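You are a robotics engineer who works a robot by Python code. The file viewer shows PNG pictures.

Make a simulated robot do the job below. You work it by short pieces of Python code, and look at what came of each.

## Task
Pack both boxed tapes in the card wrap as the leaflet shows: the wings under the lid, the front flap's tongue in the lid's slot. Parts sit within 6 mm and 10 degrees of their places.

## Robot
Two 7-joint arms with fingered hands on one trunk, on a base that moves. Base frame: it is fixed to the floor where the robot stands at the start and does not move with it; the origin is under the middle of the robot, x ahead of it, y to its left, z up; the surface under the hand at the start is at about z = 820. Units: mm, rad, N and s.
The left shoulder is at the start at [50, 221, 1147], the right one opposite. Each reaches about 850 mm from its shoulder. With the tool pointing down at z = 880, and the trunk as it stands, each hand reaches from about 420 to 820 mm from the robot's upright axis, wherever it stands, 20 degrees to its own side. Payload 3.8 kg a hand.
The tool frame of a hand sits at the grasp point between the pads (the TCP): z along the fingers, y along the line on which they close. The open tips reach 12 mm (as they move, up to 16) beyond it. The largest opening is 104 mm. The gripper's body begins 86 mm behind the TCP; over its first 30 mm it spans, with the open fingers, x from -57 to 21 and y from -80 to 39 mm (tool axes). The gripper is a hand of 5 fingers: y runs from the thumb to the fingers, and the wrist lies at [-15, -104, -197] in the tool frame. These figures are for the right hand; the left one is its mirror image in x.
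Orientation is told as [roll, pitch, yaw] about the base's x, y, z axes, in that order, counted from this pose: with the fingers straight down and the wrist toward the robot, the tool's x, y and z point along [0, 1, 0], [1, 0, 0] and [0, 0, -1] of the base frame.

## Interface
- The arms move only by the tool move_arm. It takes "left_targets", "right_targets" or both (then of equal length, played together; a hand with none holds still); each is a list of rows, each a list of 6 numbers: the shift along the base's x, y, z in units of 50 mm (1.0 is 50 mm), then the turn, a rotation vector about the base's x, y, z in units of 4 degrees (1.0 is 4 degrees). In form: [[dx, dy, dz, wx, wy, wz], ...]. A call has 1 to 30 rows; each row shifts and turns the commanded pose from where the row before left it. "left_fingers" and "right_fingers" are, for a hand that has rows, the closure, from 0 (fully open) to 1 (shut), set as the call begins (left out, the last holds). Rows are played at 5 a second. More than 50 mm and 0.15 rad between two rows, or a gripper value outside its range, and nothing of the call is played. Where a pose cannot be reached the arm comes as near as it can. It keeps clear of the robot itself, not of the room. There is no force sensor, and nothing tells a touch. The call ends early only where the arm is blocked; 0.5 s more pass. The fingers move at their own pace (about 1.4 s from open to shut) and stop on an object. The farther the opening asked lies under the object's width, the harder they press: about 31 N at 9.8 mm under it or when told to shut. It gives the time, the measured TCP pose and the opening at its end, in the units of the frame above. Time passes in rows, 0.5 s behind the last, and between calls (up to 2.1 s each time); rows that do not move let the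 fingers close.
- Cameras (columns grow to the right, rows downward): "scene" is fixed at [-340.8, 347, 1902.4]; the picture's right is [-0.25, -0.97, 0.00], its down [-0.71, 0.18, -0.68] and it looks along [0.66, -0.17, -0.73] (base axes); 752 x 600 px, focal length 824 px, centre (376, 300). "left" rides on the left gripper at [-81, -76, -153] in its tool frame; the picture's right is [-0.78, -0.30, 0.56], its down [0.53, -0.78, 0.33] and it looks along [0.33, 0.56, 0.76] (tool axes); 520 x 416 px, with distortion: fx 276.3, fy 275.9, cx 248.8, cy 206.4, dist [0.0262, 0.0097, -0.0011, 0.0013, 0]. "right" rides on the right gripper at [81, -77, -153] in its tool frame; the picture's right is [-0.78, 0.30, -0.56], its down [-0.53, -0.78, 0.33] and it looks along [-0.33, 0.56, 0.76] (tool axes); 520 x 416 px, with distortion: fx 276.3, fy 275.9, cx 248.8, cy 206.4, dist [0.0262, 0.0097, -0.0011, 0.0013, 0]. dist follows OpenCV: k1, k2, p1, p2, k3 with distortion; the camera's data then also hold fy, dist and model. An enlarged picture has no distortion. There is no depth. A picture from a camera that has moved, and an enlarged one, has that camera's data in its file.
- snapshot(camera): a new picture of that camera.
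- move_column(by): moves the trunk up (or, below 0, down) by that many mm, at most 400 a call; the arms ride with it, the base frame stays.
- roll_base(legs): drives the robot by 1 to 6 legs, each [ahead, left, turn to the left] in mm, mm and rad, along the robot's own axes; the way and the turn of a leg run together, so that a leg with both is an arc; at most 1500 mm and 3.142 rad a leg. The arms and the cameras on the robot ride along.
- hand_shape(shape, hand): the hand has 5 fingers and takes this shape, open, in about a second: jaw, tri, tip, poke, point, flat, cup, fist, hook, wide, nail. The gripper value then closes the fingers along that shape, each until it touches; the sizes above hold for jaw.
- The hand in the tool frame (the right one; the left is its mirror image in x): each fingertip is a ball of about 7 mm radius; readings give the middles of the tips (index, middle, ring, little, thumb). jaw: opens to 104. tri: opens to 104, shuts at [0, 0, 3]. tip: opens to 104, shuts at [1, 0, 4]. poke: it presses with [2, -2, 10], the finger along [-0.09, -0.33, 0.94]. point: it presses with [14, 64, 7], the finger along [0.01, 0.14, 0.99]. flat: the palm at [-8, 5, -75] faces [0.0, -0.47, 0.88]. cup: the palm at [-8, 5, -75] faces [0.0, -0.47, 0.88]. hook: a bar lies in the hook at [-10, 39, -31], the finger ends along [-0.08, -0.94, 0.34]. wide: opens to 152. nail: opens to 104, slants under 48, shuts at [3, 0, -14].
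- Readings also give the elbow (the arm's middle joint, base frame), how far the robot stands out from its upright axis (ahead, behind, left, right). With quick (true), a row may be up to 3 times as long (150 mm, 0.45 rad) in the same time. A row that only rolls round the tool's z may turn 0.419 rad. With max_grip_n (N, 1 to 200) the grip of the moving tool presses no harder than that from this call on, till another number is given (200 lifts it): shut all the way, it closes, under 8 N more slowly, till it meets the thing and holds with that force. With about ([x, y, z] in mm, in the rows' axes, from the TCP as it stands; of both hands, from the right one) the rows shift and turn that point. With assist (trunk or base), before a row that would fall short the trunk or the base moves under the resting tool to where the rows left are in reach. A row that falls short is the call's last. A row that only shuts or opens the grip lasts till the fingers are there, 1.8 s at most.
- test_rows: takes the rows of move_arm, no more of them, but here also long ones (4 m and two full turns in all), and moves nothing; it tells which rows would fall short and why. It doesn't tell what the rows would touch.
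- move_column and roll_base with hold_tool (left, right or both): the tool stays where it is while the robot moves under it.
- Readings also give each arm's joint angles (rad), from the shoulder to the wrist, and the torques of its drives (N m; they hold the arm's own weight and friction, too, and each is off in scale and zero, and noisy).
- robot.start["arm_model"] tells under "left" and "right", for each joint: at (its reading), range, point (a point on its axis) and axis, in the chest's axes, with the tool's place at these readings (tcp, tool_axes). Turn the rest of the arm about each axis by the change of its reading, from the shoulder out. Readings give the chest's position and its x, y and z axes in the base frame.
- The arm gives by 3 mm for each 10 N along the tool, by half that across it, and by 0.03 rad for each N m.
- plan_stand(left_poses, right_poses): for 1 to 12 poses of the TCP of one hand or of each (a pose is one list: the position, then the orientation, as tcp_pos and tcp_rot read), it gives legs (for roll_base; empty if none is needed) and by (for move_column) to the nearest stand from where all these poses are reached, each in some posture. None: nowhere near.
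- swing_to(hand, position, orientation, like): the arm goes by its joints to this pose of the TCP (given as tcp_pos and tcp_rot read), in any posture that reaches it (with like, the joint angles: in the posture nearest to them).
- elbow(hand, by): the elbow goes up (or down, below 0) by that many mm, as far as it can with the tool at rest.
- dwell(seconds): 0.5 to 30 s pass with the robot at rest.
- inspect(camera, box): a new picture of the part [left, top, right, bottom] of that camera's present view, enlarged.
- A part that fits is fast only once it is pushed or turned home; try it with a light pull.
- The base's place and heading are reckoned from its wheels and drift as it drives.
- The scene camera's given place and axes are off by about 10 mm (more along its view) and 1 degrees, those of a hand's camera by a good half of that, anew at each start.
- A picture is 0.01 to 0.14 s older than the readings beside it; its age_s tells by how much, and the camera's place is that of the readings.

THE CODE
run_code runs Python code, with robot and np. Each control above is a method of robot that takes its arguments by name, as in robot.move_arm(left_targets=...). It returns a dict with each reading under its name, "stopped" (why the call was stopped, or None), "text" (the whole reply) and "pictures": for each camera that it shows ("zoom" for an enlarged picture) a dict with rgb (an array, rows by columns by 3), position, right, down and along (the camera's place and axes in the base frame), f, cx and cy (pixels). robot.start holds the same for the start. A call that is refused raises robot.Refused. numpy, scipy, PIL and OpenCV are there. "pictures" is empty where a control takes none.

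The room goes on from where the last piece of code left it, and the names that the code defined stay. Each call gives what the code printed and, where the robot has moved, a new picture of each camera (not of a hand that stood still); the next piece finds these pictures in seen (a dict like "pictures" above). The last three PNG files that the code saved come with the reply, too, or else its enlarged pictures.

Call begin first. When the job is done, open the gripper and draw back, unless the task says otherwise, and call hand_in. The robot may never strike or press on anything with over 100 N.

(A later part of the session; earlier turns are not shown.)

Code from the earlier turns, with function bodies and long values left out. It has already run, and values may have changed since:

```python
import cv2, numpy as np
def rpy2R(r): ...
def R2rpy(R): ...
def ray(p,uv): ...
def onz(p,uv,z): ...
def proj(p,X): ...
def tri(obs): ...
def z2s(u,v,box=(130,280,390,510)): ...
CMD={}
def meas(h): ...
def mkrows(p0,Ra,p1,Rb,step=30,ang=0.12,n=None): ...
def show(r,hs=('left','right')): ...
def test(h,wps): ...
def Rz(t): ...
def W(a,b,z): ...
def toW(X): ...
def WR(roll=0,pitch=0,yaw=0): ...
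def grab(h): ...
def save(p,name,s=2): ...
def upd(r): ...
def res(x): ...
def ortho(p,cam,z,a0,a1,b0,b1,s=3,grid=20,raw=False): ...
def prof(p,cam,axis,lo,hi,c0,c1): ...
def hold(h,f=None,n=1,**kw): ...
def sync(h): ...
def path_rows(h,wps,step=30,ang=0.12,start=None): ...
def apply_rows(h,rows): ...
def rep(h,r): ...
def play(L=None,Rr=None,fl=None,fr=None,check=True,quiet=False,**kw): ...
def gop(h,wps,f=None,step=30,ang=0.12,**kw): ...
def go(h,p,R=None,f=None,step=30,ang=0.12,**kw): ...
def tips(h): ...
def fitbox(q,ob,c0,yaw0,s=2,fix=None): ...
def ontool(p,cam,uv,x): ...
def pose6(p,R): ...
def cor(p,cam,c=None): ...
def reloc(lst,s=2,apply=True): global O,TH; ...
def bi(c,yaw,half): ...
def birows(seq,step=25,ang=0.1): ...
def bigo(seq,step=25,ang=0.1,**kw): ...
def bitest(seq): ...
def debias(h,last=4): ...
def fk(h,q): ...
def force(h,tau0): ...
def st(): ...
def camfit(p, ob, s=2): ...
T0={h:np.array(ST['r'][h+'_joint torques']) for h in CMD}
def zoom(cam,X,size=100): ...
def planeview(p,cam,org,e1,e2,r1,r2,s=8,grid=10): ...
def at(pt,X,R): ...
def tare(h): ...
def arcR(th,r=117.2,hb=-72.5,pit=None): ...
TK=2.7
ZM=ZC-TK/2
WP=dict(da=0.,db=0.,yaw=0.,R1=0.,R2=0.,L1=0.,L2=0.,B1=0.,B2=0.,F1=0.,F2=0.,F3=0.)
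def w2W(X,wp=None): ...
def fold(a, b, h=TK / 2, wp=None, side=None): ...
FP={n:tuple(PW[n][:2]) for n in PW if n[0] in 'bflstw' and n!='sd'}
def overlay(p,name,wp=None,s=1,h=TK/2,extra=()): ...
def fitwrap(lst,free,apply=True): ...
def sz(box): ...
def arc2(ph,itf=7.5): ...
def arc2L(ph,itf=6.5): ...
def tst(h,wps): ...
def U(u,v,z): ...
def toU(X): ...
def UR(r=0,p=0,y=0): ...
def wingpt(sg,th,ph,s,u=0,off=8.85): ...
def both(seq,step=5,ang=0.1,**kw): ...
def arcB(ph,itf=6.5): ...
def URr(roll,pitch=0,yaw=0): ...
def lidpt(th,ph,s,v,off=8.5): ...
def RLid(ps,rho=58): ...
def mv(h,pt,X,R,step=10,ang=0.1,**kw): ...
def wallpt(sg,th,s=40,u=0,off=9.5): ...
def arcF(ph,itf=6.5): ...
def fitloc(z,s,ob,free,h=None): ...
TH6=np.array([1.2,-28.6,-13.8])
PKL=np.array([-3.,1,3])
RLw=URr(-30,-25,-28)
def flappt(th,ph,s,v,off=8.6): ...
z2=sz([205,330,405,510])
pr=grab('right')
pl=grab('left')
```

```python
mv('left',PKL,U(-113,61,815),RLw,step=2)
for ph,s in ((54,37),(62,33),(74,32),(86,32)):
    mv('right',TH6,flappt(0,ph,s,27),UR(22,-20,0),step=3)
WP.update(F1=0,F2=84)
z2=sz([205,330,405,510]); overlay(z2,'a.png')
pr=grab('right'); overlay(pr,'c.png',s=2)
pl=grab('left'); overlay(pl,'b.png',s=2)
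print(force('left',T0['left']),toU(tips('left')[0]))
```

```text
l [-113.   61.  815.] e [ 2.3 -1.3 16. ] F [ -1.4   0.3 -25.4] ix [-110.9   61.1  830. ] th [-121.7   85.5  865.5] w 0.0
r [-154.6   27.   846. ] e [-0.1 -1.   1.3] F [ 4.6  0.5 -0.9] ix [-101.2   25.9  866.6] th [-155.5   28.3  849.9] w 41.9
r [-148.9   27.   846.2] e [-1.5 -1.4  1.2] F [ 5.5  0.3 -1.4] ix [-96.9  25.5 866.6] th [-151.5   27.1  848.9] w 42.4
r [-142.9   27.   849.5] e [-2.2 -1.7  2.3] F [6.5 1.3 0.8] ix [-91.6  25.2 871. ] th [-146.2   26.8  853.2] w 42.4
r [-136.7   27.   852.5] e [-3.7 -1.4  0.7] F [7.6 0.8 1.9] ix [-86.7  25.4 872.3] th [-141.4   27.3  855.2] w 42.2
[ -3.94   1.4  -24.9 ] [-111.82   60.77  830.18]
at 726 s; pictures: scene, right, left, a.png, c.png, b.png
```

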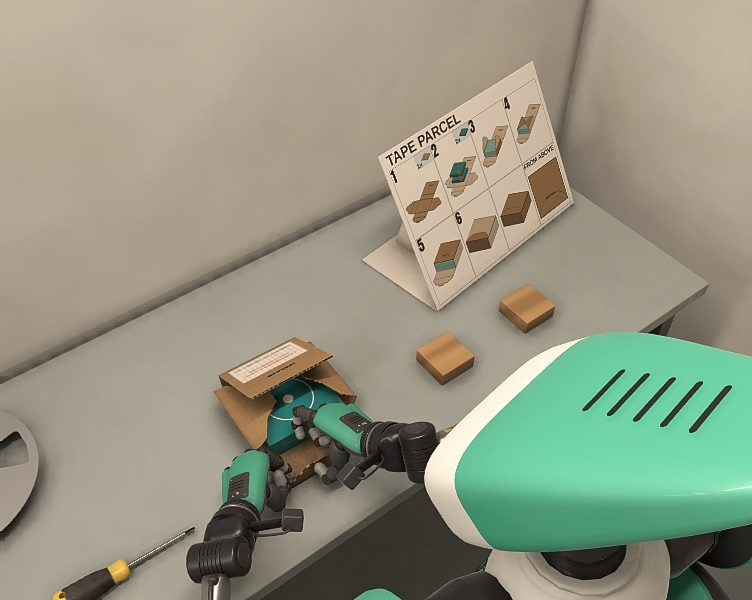

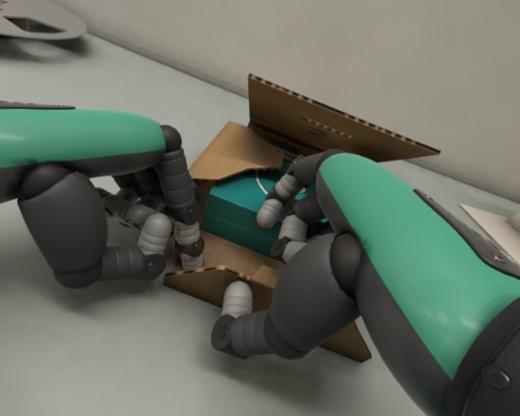

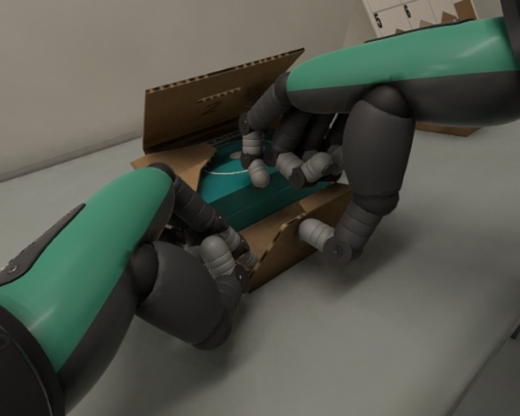

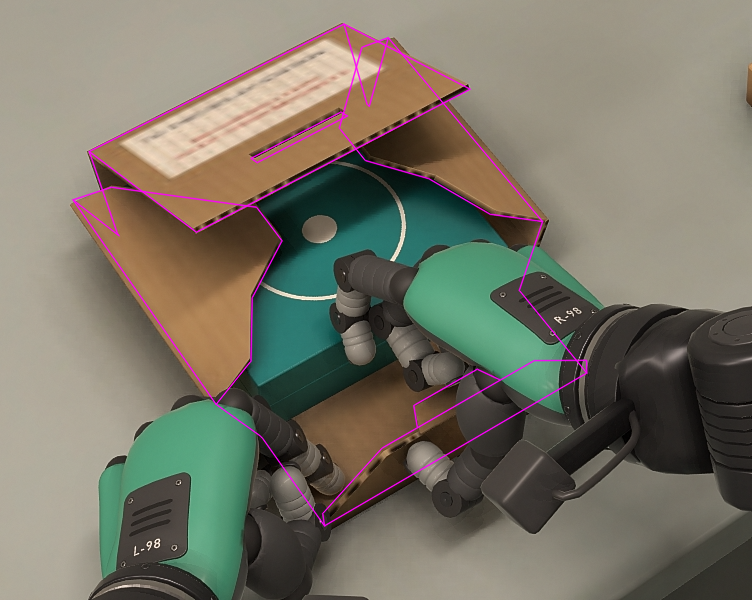

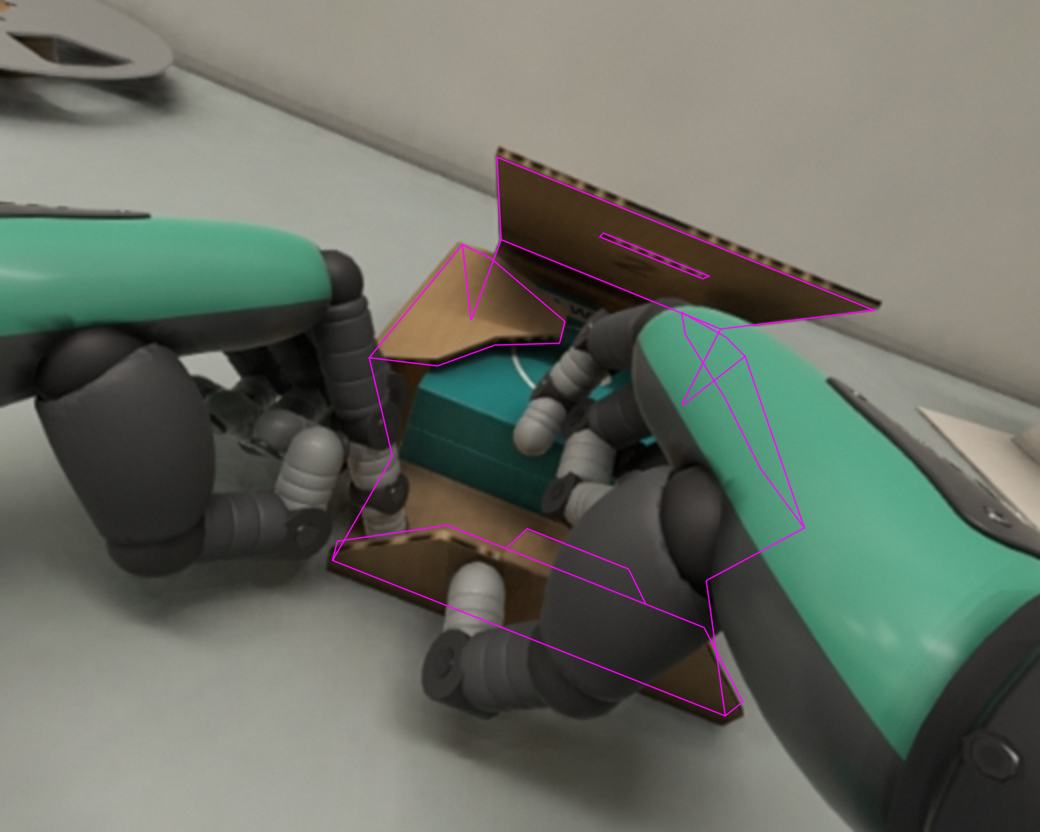

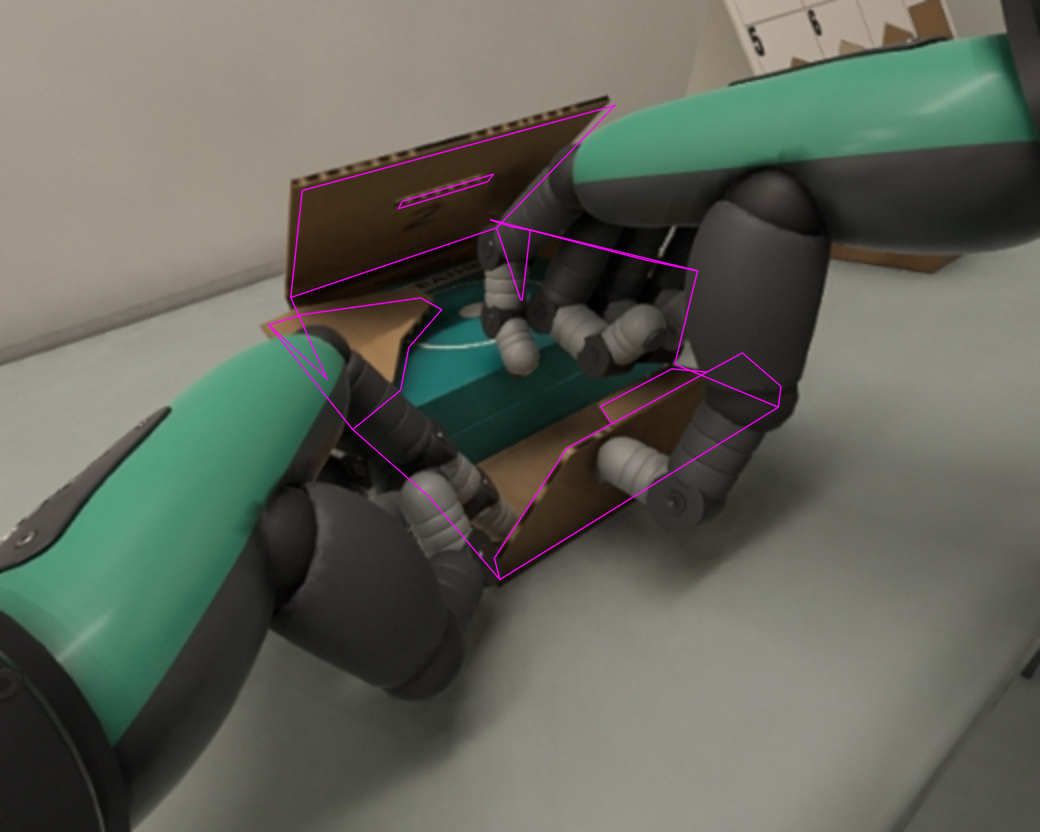

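```python
TH7=np.array([2,-21.5,-14.2])
mv('left',PKL,U(-108,63,815),RLw,step=2)
mv('right',TH7,flappt(0,98,32,27),UR(22,-21,0),step=3,f=0.73)
for ph,s in ((110,32),(121,32),(131,32)):
    mv('right',TH7,flappt(0,ph,s,27),UR(22,-22,0),step=3)
WP.update(F1=0,F2=122)
z2=sz([205,330,405,510]); overlay(z2,'a.png')
pr=grab('right'); save(pr,'c.png')
pl=grab('left'); save(pl,'b.png')
print(force('left',T0['left']),toU(tips('left')[0]))
```

```text
l [-108.   63.  815.] e [ 1.1 -2.3 15.3] F [ -0.2   2.8 -26.2] ix [-111.3   63.5  830. ] th [-117.8   86.7  864.7] w 0.0
r [-129.9   27.   854. ] e [-3.1 -0.   3.6] F [ 4.6 -1.3  1.1] ix [-96.1  27.3 874.6] th [-138.    25.8  856.4] w 34.6
r [-123.    27.   854.2] e [-2.4 -1.8  2. ] F [ 7.7  0.6 -1. ] ix [-86.   25.1 871.8] th [-129.4   24.3  854.5] w 31.3
r [-116.7   27.   853. ] e [-3.8 -1.8  0.9] F [ 6.3  0.2 -0.2] ix [-81.2  25.1 869.6] th [-122.6   24.7  853.6] w 30.1
r [-111.3   27.   850.9] e [-5.3 -1.8  2.5] F [12.9  3.9 -4. ] ix [-77.3  25.  869.1] th [-118.7   24.6  853.1] w 30.0
[ -1.29   0.83 -25.93] [-111.08   64.57  831.57]
at 731 s; pictures: scene, right, left, a.png, c.png, b.png
```

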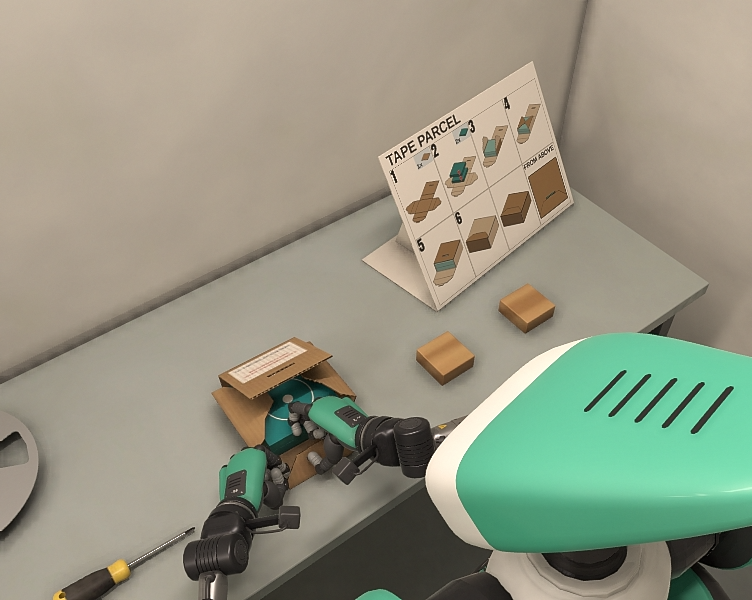

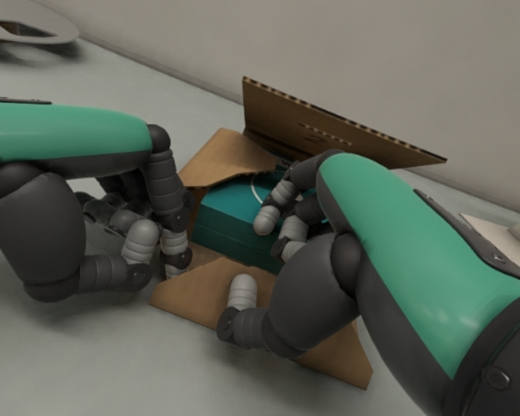

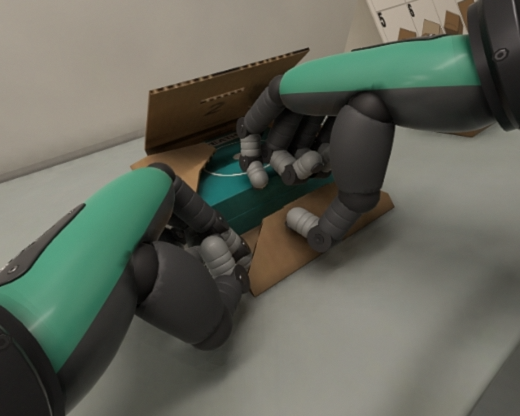

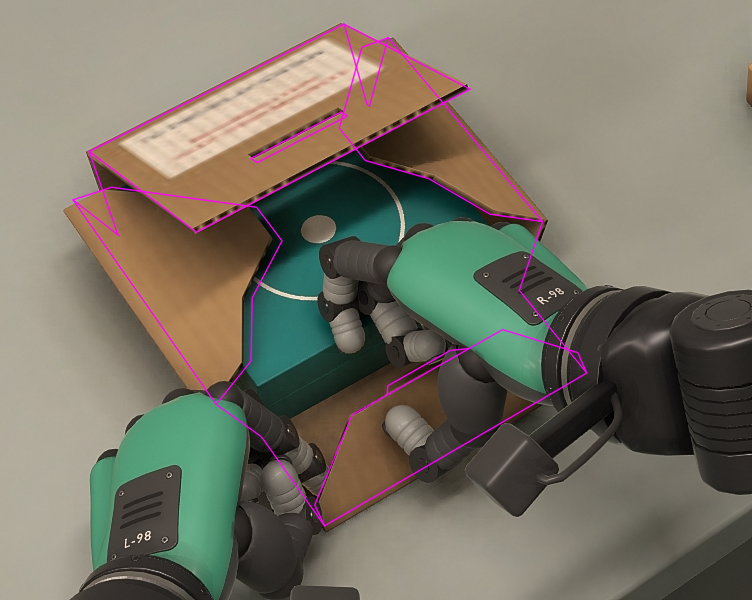

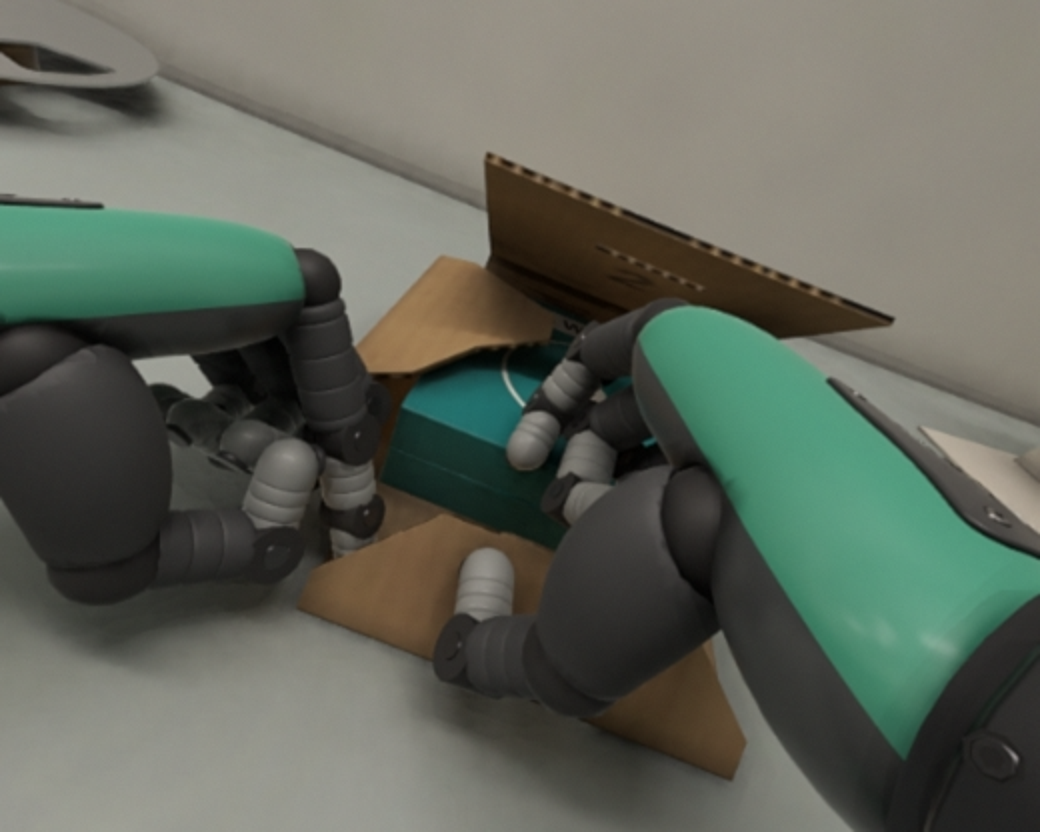

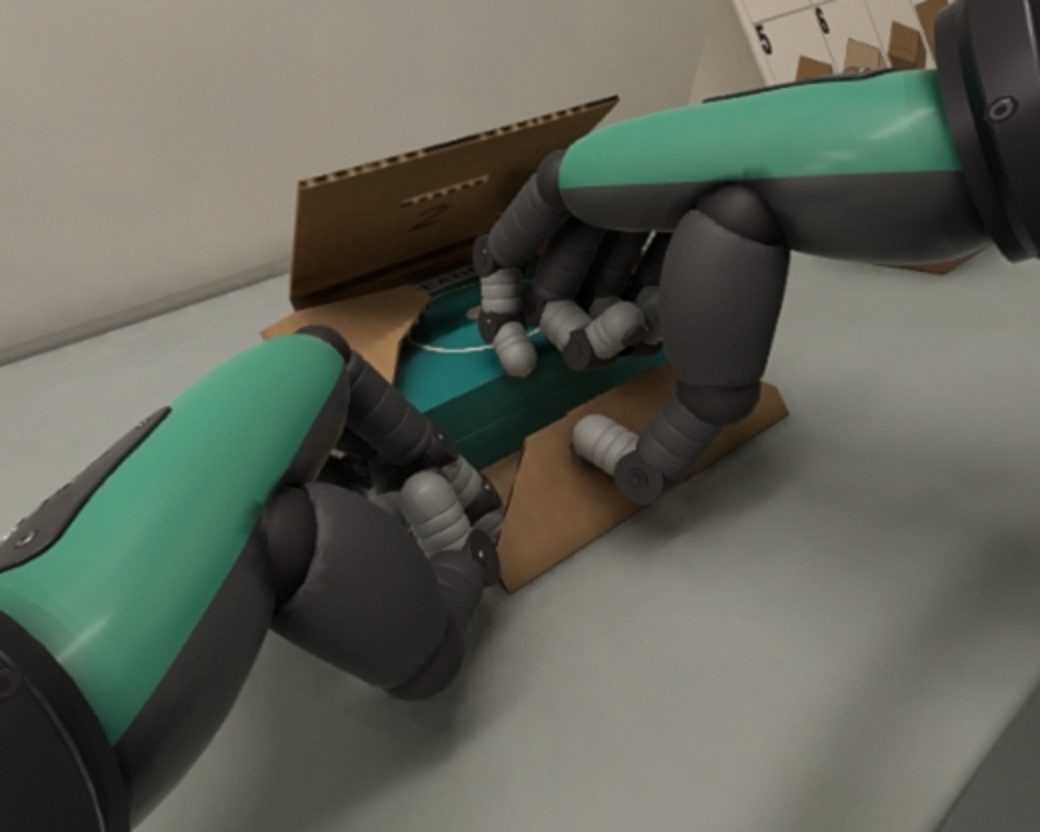

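```python
upd(robot.dwell(seconds=4))
for ph,s in ((115,32),(98,32),(80,32),(66,32)):
    mv('right',TH7,flappt(0,ph,s,27),UR(22,-22,0),step=5)
upd(robot.dwell(seconds=4))
z2=zoom('scene',U(-120,20,845),110); save(z2,'a.png',1)
pr=grab('right'); save(pr,'c.png')
pl=grab('left'); save(pl,'b.png')
```

```text
r [-120.1   27.   853.8] e [-2.  -0.3  2.7] F [ 2.4 -1.2  0.1] ix [-83.   26.6 872.2] th [-123.1   26.6  856.9] w 28.7
r [-129.9   27.   854. ] e [-0.  -0.8  2.3] F [ 2.7  0.4 -1.5] ix [-90.8  26.2 872.1] th [-130.9   26.1  856.8] w 28.6
r [-139.9   27.   851.2] e [-0.8 -1.3  1.7] F [ 0.8  1.5 -3.2] ix [-101.5   25.7  868.6] th [-139.8   24.8  853.8] w 28.1
r [-146.7   27.   846.9] e [-0.2 -1.4  4.5] F [ 1.6  0.6 -9. ] ix [-107.9   25.7  867.2] th [-147.5   25.3  851.7] w 28.1
at 744 s; pictures: scene, right, a.png, c.png, b.png
```

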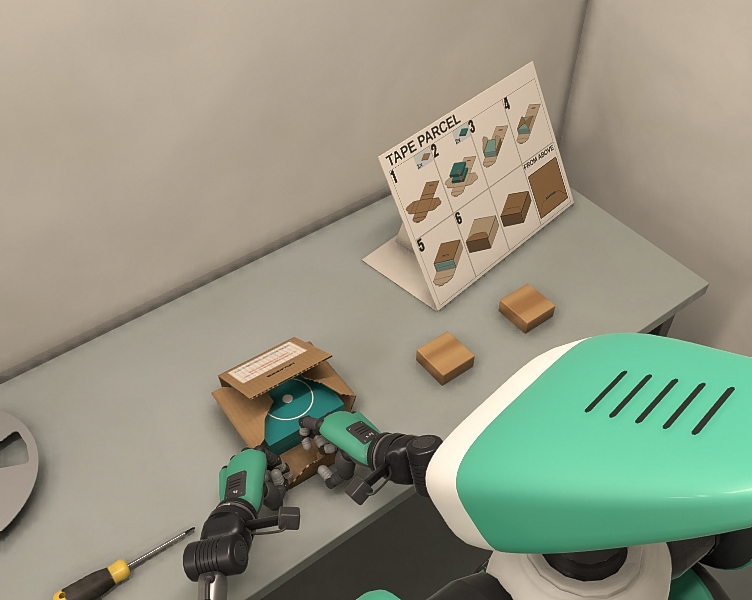

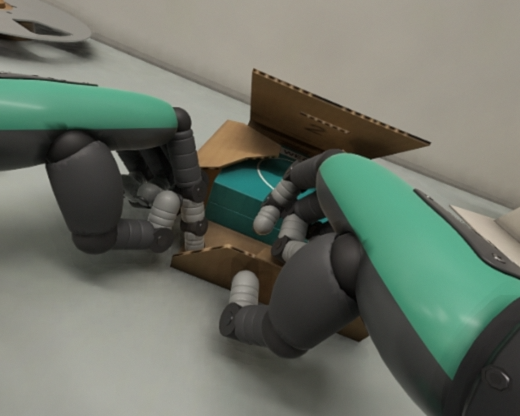

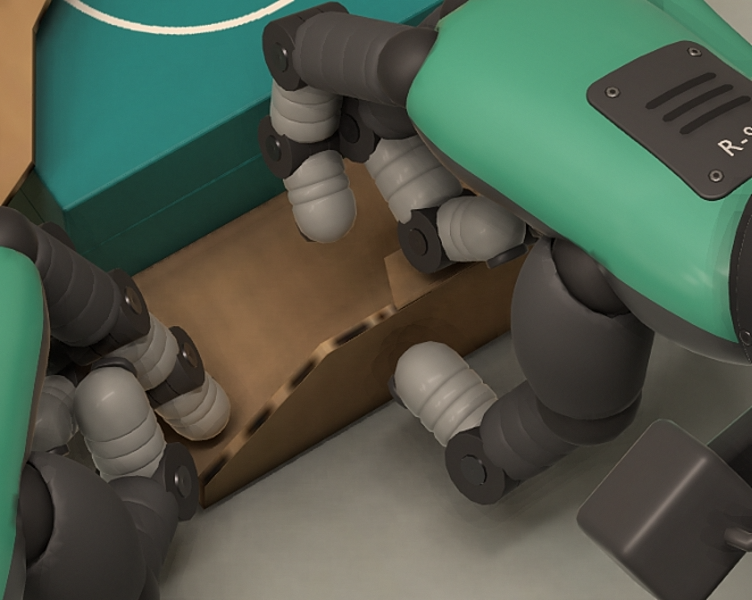

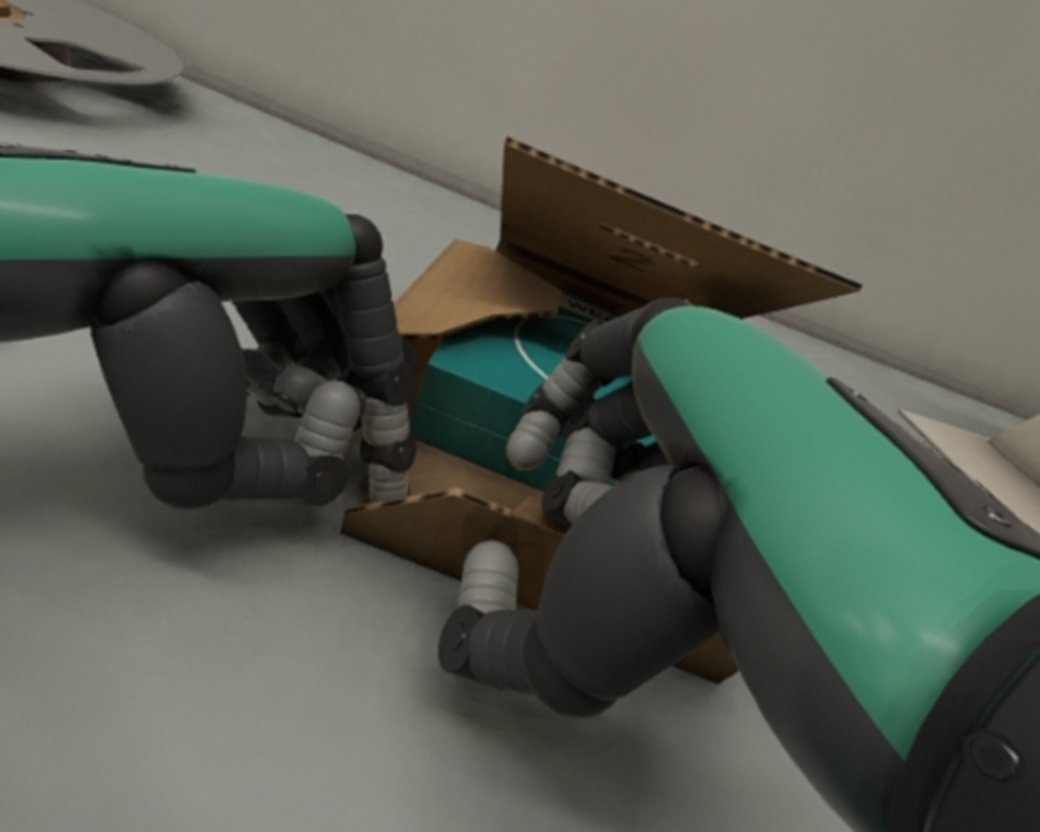

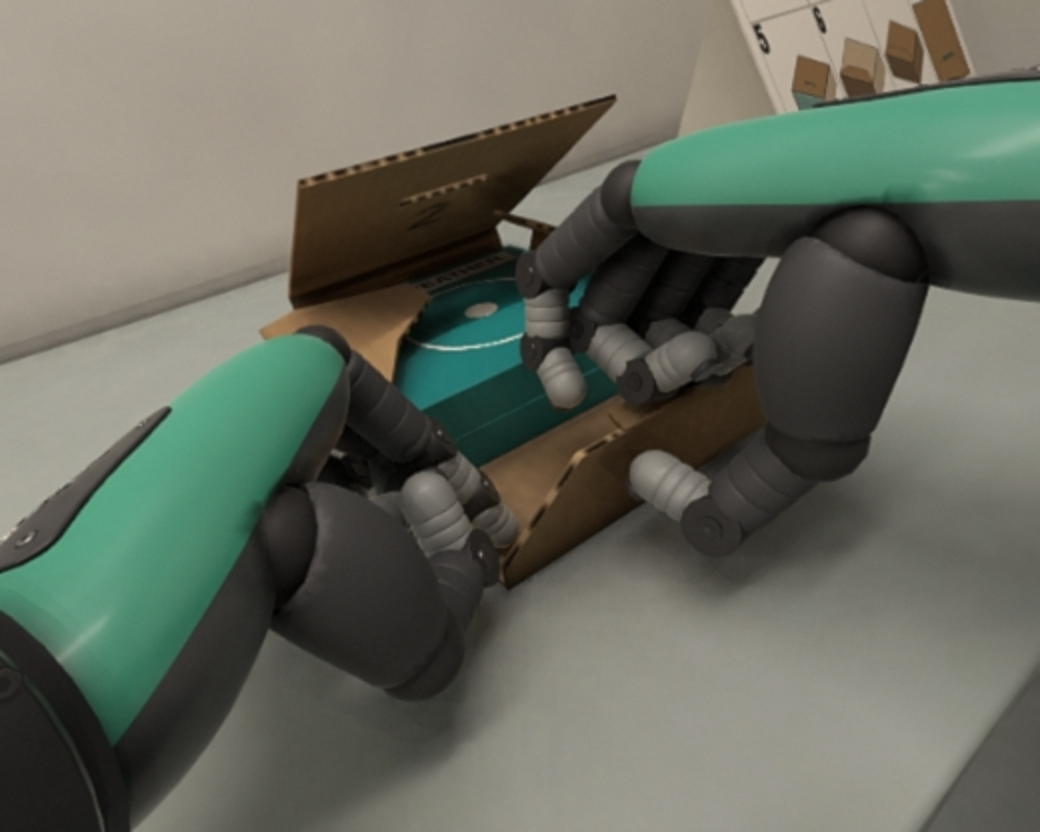

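```python
mv('right',TH7,U(-150,27,866),UR(22,-22,0),step=5)
mv('right',TH7,U(-175,10,895),UR(10,-15,0),step=8)
upd(robot.dwell(seconds=3))
z2=zoom('scene',U(-120,10,845),110); save(z2,'a.png',1)
pr=grab('right'); save(pr,'c.png')
zl=zoom('left',U(-122,10,850),170); save(zl,'b.png')
```

```text
r [-150.   27.  866.] e [ 1.1 -1.6  0.5] F [ 2.7  1.4 -1.9] ix [-109.2   25.7  882.4] th [-149.4   25.1  866.9] w 28.3
r [-175.   10.  895.] e [ 0.4 -1.8  1.5] F [ 3.3  1.5 -2.4] ix [-133.2    8.3  907.4] th [-175.     7.9  896.9] w 28.3
at 750 s; pictures: scene, right, a.png, c.png, b.png
```

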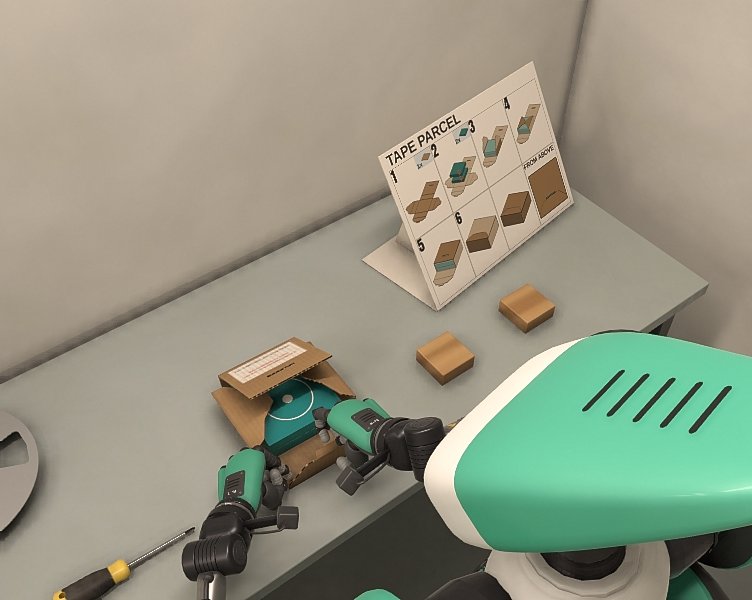

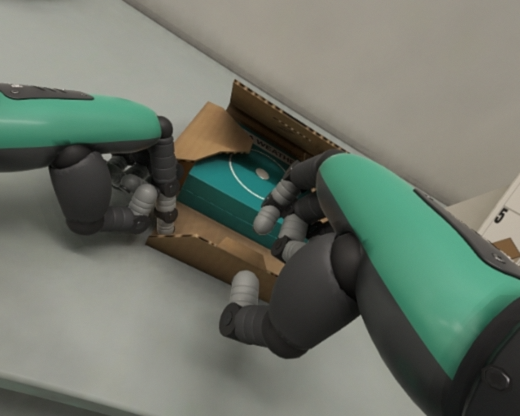

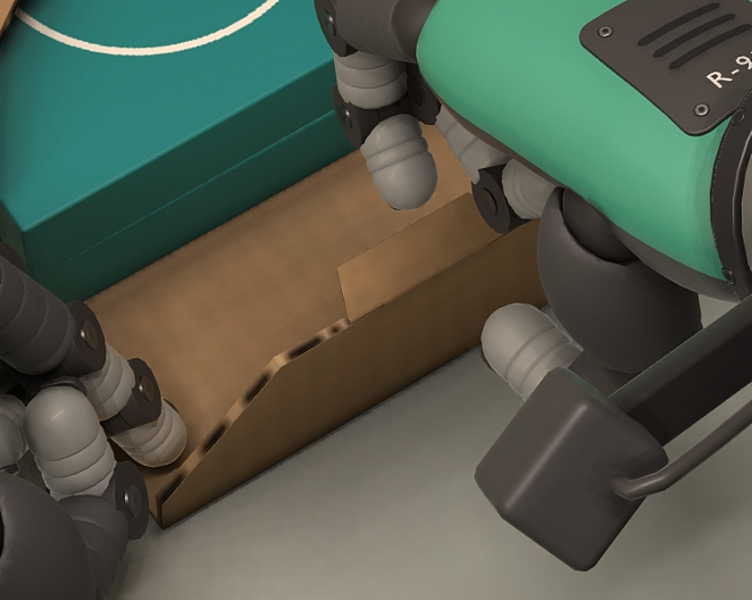

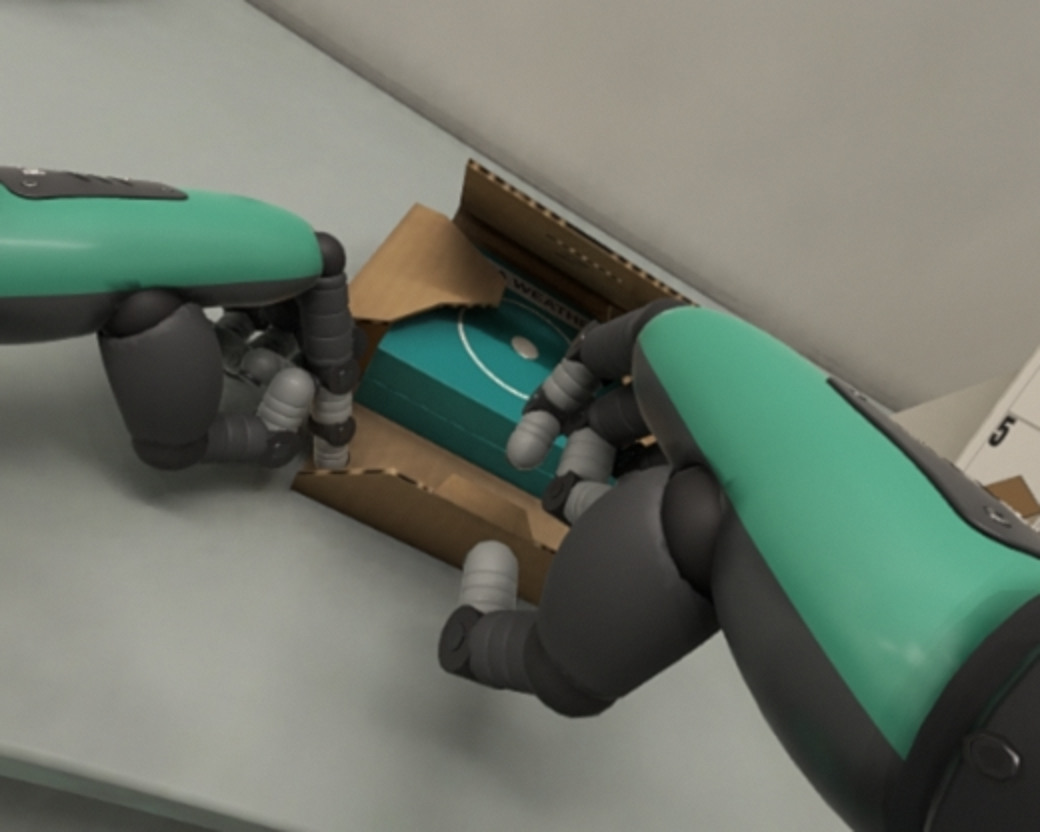

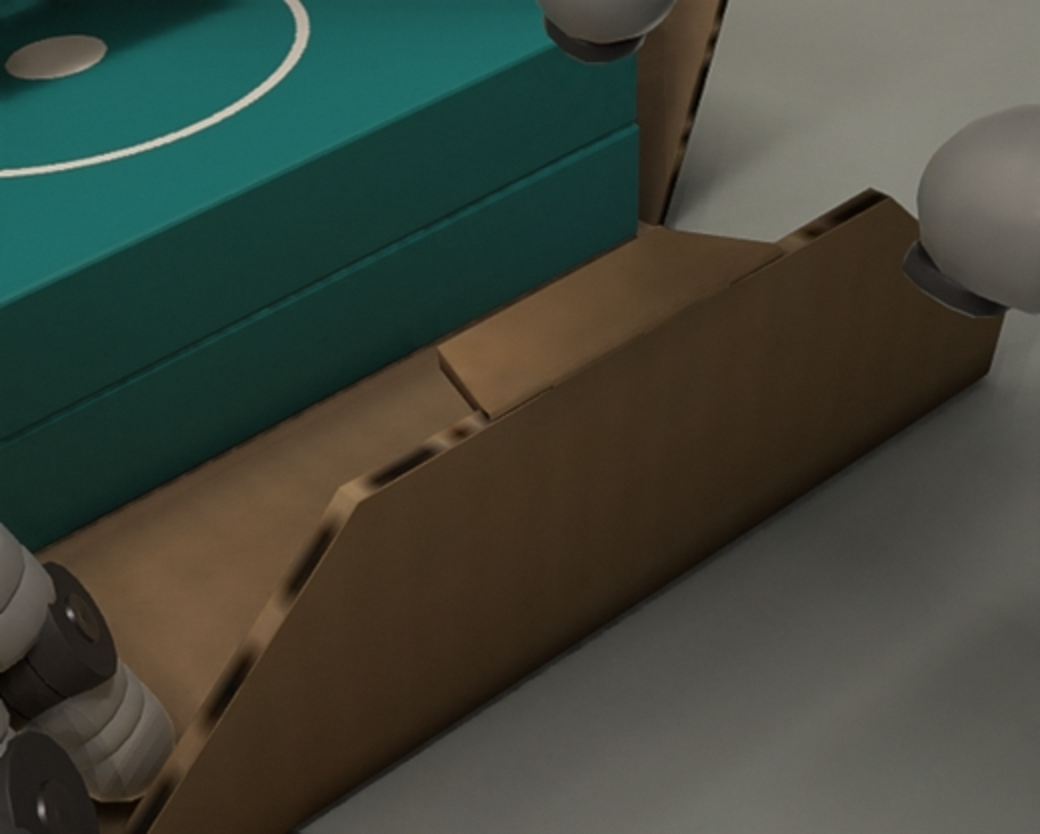

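```python
WP.update(F2=85,F3=90)
FP['f_cL2']=(-123.0,68.3); FP['f_cR2']=(-123.0,-74.3)
o=fitloc(zl,2,{'f_c-':(358,501),'f_c':(338,487),'f_b-':(887,197),'f_b':(870,188),'f_cR2-':(989,372),'t_c-':(438,348),'t_c':(441,368),'t_d2-':(491,418),'bNR':(663,226)},['da','db','yaw','F2','F3'])
o=fitloc(z2,1,{'f_c-':(283,366),'f_d-':(161,503),'f_cL2-':(162,528),'t_c-':(337,268),'t_b-':(470,193),'t_d2-':(350,322)},['da','db','yaw','F2','F3'])
overlay(zl,'b.png',wp=o,s=2,h=-TK/2)
```

```text
{'da': -22.8, 'db': -28.6, 'yaw': -1.3, 'F2': 86.7, 'F3': 95.7} res mm [-0.1  0.5  0.1  0.6  0.5 -0.1  0.1  0.   0.5 -0.1  0.  -0.1 -0.1  0.  -0.7 -1.1 -0.6 -0.2]
{'da': -20.7, 'db': -32.9, 'yaw': -2.2, 'F2': 84.7, 'F3': 93.3} res mm [-0.4  0.8  0.1  0.1 -0.1  0.   0.5 -0.1 -0.1  0.1 -0.  -0.8]
at 750 s; pictures: b.png
```

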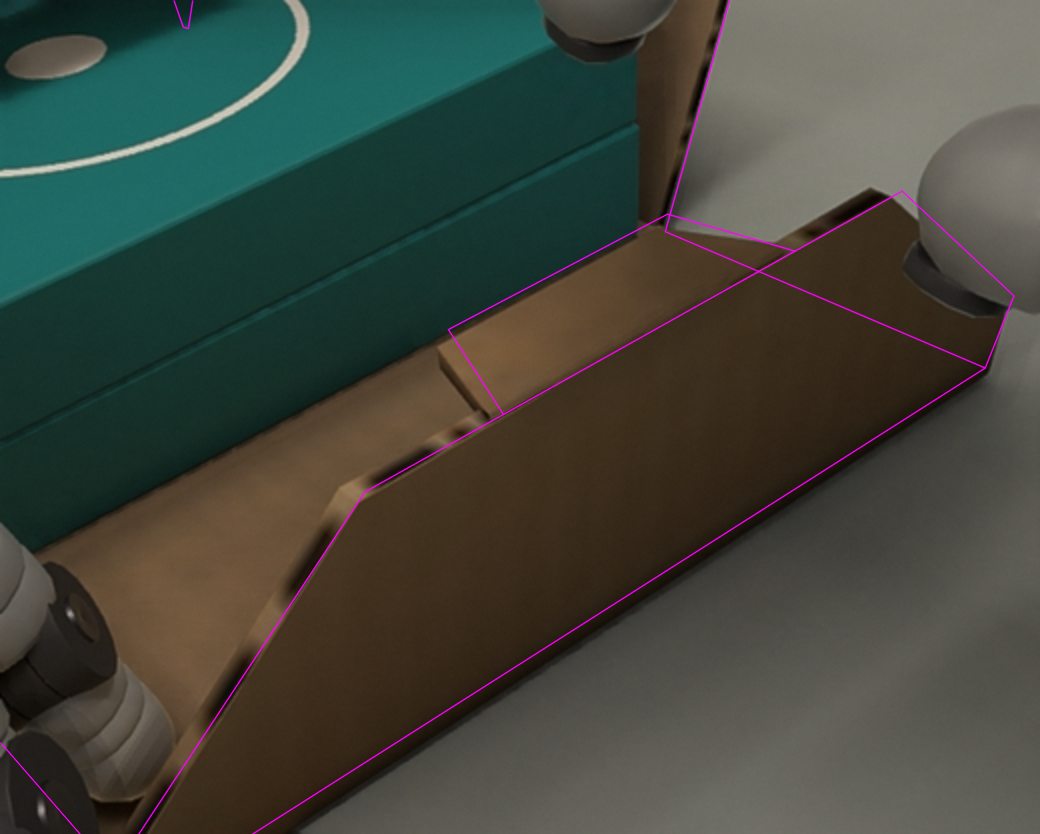

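```python
WP.update(da=-20.5,db=-33.2,yaw=-2.1,F2=85,F3=94)
mv('left',PKL,U(-111,63,836),RLw,step=4)
RLw2=URr(-28,-35,-22)
mv('left',PKL,U(-103,63,840),RLw2,step=3,ang=0.05); tare('left')
mv('left',PKL,U(-103,63,828),RLw2,step=3)
mv('left',PKL,U(-103,63,818),RLw2,step=3)
mv('right',TH7,U(-143,27,868),UR(18,-20,0),step=8)
mv('right',TH7,U(-138,27,857),UR(18,-20,0),step=4); tare('right')
for ph,s in ((98,33),(114,33),(128,33),(139,33)):
    mv('right',TH7,flappt(0,ph,s,27),UR(18,-22,0),step=3)
z2=sz([205,330,405,510]); save(z2,'a.png',1)
zl=zoom('left',U(-112,10,850),190); save(zl,'b.png')
```

```text
l [-111.   63.  836.] e [-1.5  1.   0.1] F [ 0.6 -0.7 -0.5] ix [-116.5   65.6  835.4] th [-123.1   89.3  870.7] w 0.0
l [-103.   63.  840.] e [ 0.4  1.3 -0.7] F [-4.  -4.5 -0.3] ix [-104.3   66.   837.8] th [-124.2   87.3  870. ] w 0.0
l [-103.   63.  828.] e [-1.5  0.5  1.2] F [ 0.7  0.6 -4.2] ix [-106.2   65.1  827.7] th [-126.1   86.6  859.8] w 0.0
l [-103.   63.  818.] e [-1.9  1.8 12. ] F [  1.2   1.9 -18.4] ix [-103.8   65.9  829.8] th [-127.    88.3  860.1] w 0.0
r [-143.   27.  868.] e [-0.5 -0.4  0.5] F [ 0.8  1.1 -1.1] ix [-103.2   26.9  883. ] th [-144.    26.3  869. ] w 28.3
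r [-138.   27.  857.] e [ 0.1 -1.1  0.9] F [-0.1 -0.6 -0.4] ix [-97.6  26.2 872.3] th [-138.4   25.6  858.4] w 28.3
r [-129.8   27.   855. ] e [ 0.  -1.2  1.7] F [ 3.1  2.1 -1.6] ix [-90.   26.  872.6] th [-130.7   26.4  857.1] w 29.4
r [-120.3   27.   854.8] e [-0.3  0.5 -0.1] F [ 5.2  2.6 -0.7] ix [-80.9  27.7 870.6] th [-123.    27.3  855.4] w 28.8
r [-112.3   27.   852.4] e [-0.9 -0.6  1.7] F [ 7.5  2.2 -1.7] ix [-73.6  26.6 870. ] th [-113.5   26.5  855. ] w 28.8
r [-106.6   27.   849.3] e [-1.  -0.9  4.2] F [10.9  3.7 -7. ] ix [-69.   26.2 869.6] th [-107.1   25.6  853.8] w 27.5
at 763 s; pictures: scene, right, left, a.png, b.png
```

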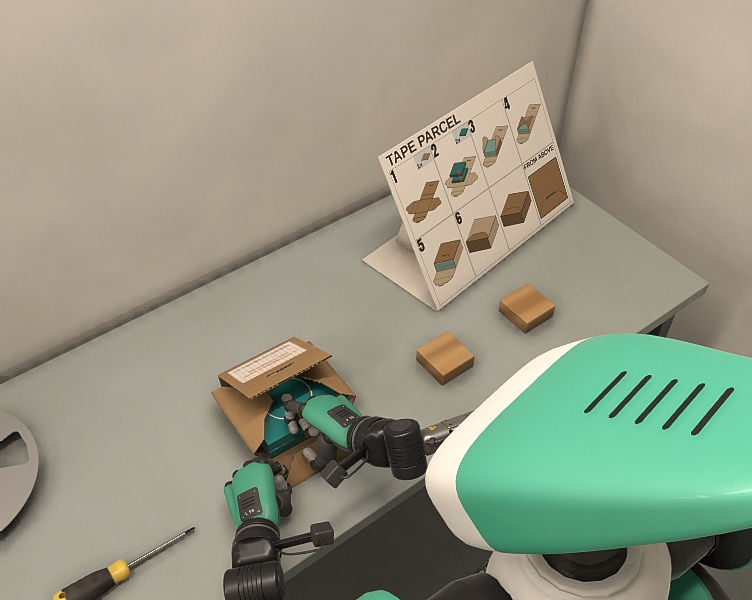

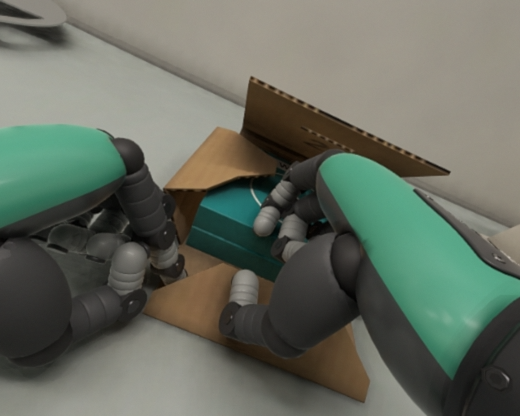

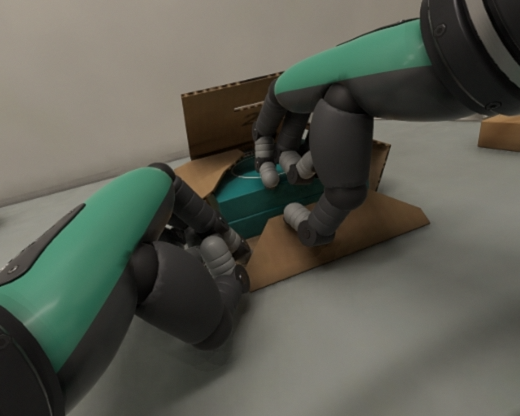

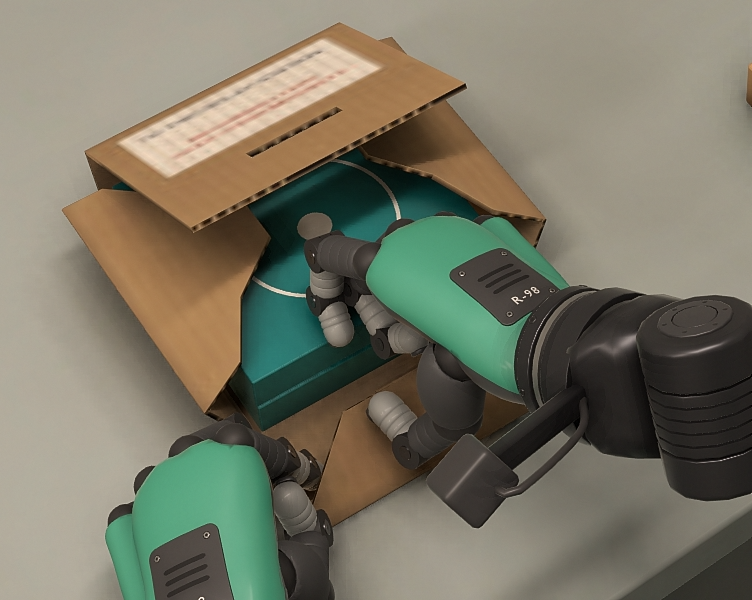

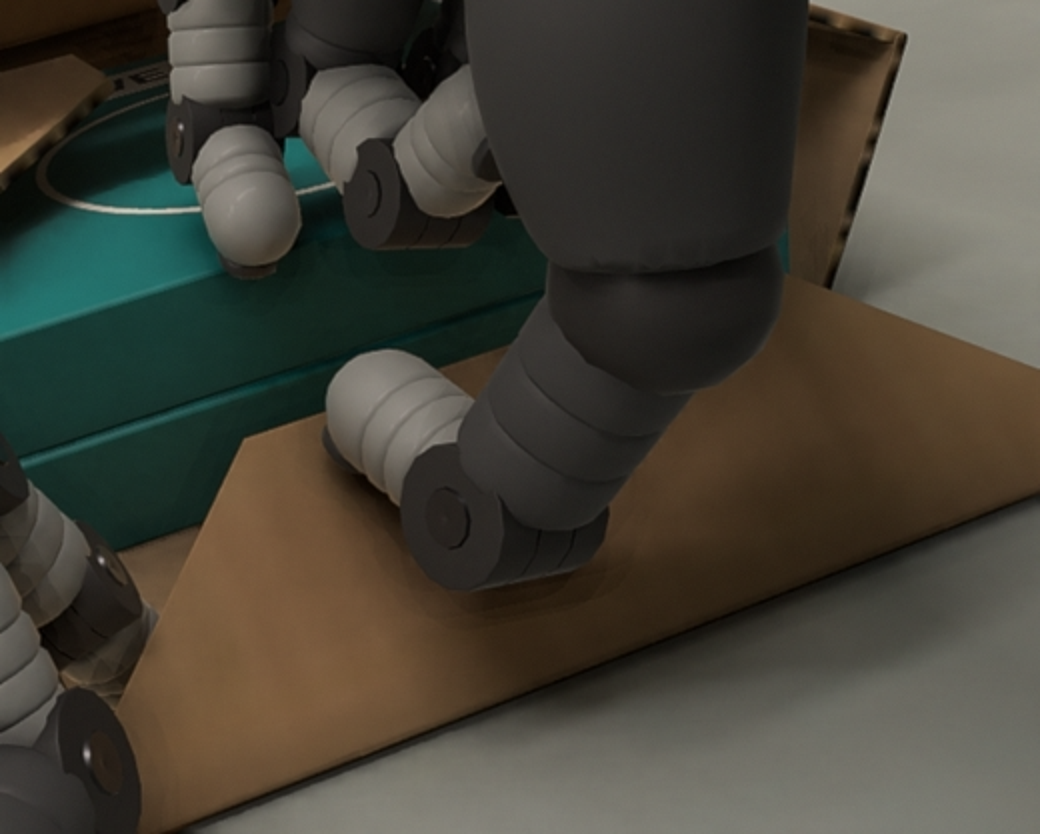

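```python
for ph,s in ((128,34),(110,35)):
    mv('right',TH7,flappt(0,ph,s,27),UR(18,-22,0),step=5)
mv('right',TH7,U(-142,27,864),UR(18,-22,0),step=5)
mv('right',TH7,U(-178,5,895),UR(10,-15,0),step=8)
mv('left',PKL,U(-103,64,836),RLw2,step=4)
mv('left',PKL,U(-103,100,860),RLw2,step=8)
mv('left',PKL,U(-115,125,890),RLw,step=12)
upd(robot.dwell(seconds=3))
z2=sz([205,320,405,500]); save(z2,'a.png',1)
pr=grab('right'); save(pr,'c.png')
zl=zoom('left',U(-80,10,860),260); save(zl,'b.png')
```

```text
r [-111.7   27.   853.2] e [1.6 0.3 2.1] F [ 5.6  2.  -3.1] ix [-68.8  27.9 870.5] th [-110.6   26.9  857.2] w 27.5
r [-122.   27.  857.] e [ 0.2  0.1 -0.4] F [ 2.7  2.1 -1. ] ix [-81.2  27.3 871.8] th [-123.8   26.1  856.4] w 28.7
r [-142.   27.  864.] e [ 0.2 -1.9  1.2] F [0.1 0.3 0.1] ix [-101.3   25.3  880.5] th [-142.4   25.2  864.3] w 28.7
r [-178.    5.  895.] e [ 0.2 -1.   0.6] F [ 3.5  3.4 -1.8] ix [-135.7    4.   905.8] th [-178.5    3.7  897.1] w 28.7
l [-103.   64.  836.] e [-0.6  0.2  1. ] F [0.3 0.2 0.4] ix [-104.2   64.5  835.8] th [-125.1   87.3  867.7] w 0.0
l [-103.  100.  860.] e [-0.4 -0.6  0.5] F [-6.3  7.6  3.2] ix [-103.4   99.8  860.7] th [-124.9  122.5  891.2] w 0.0
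l [-115.  125.  890.] e [0.2 1.2 0.4] F [-3.1 13.9  6. ] ix [-114.7  126.7  890.6] th [-125.8  152.1  924.3] w 0.0
at 776 s; pictures: scene, right, left, a.png, c.png, b.png
```

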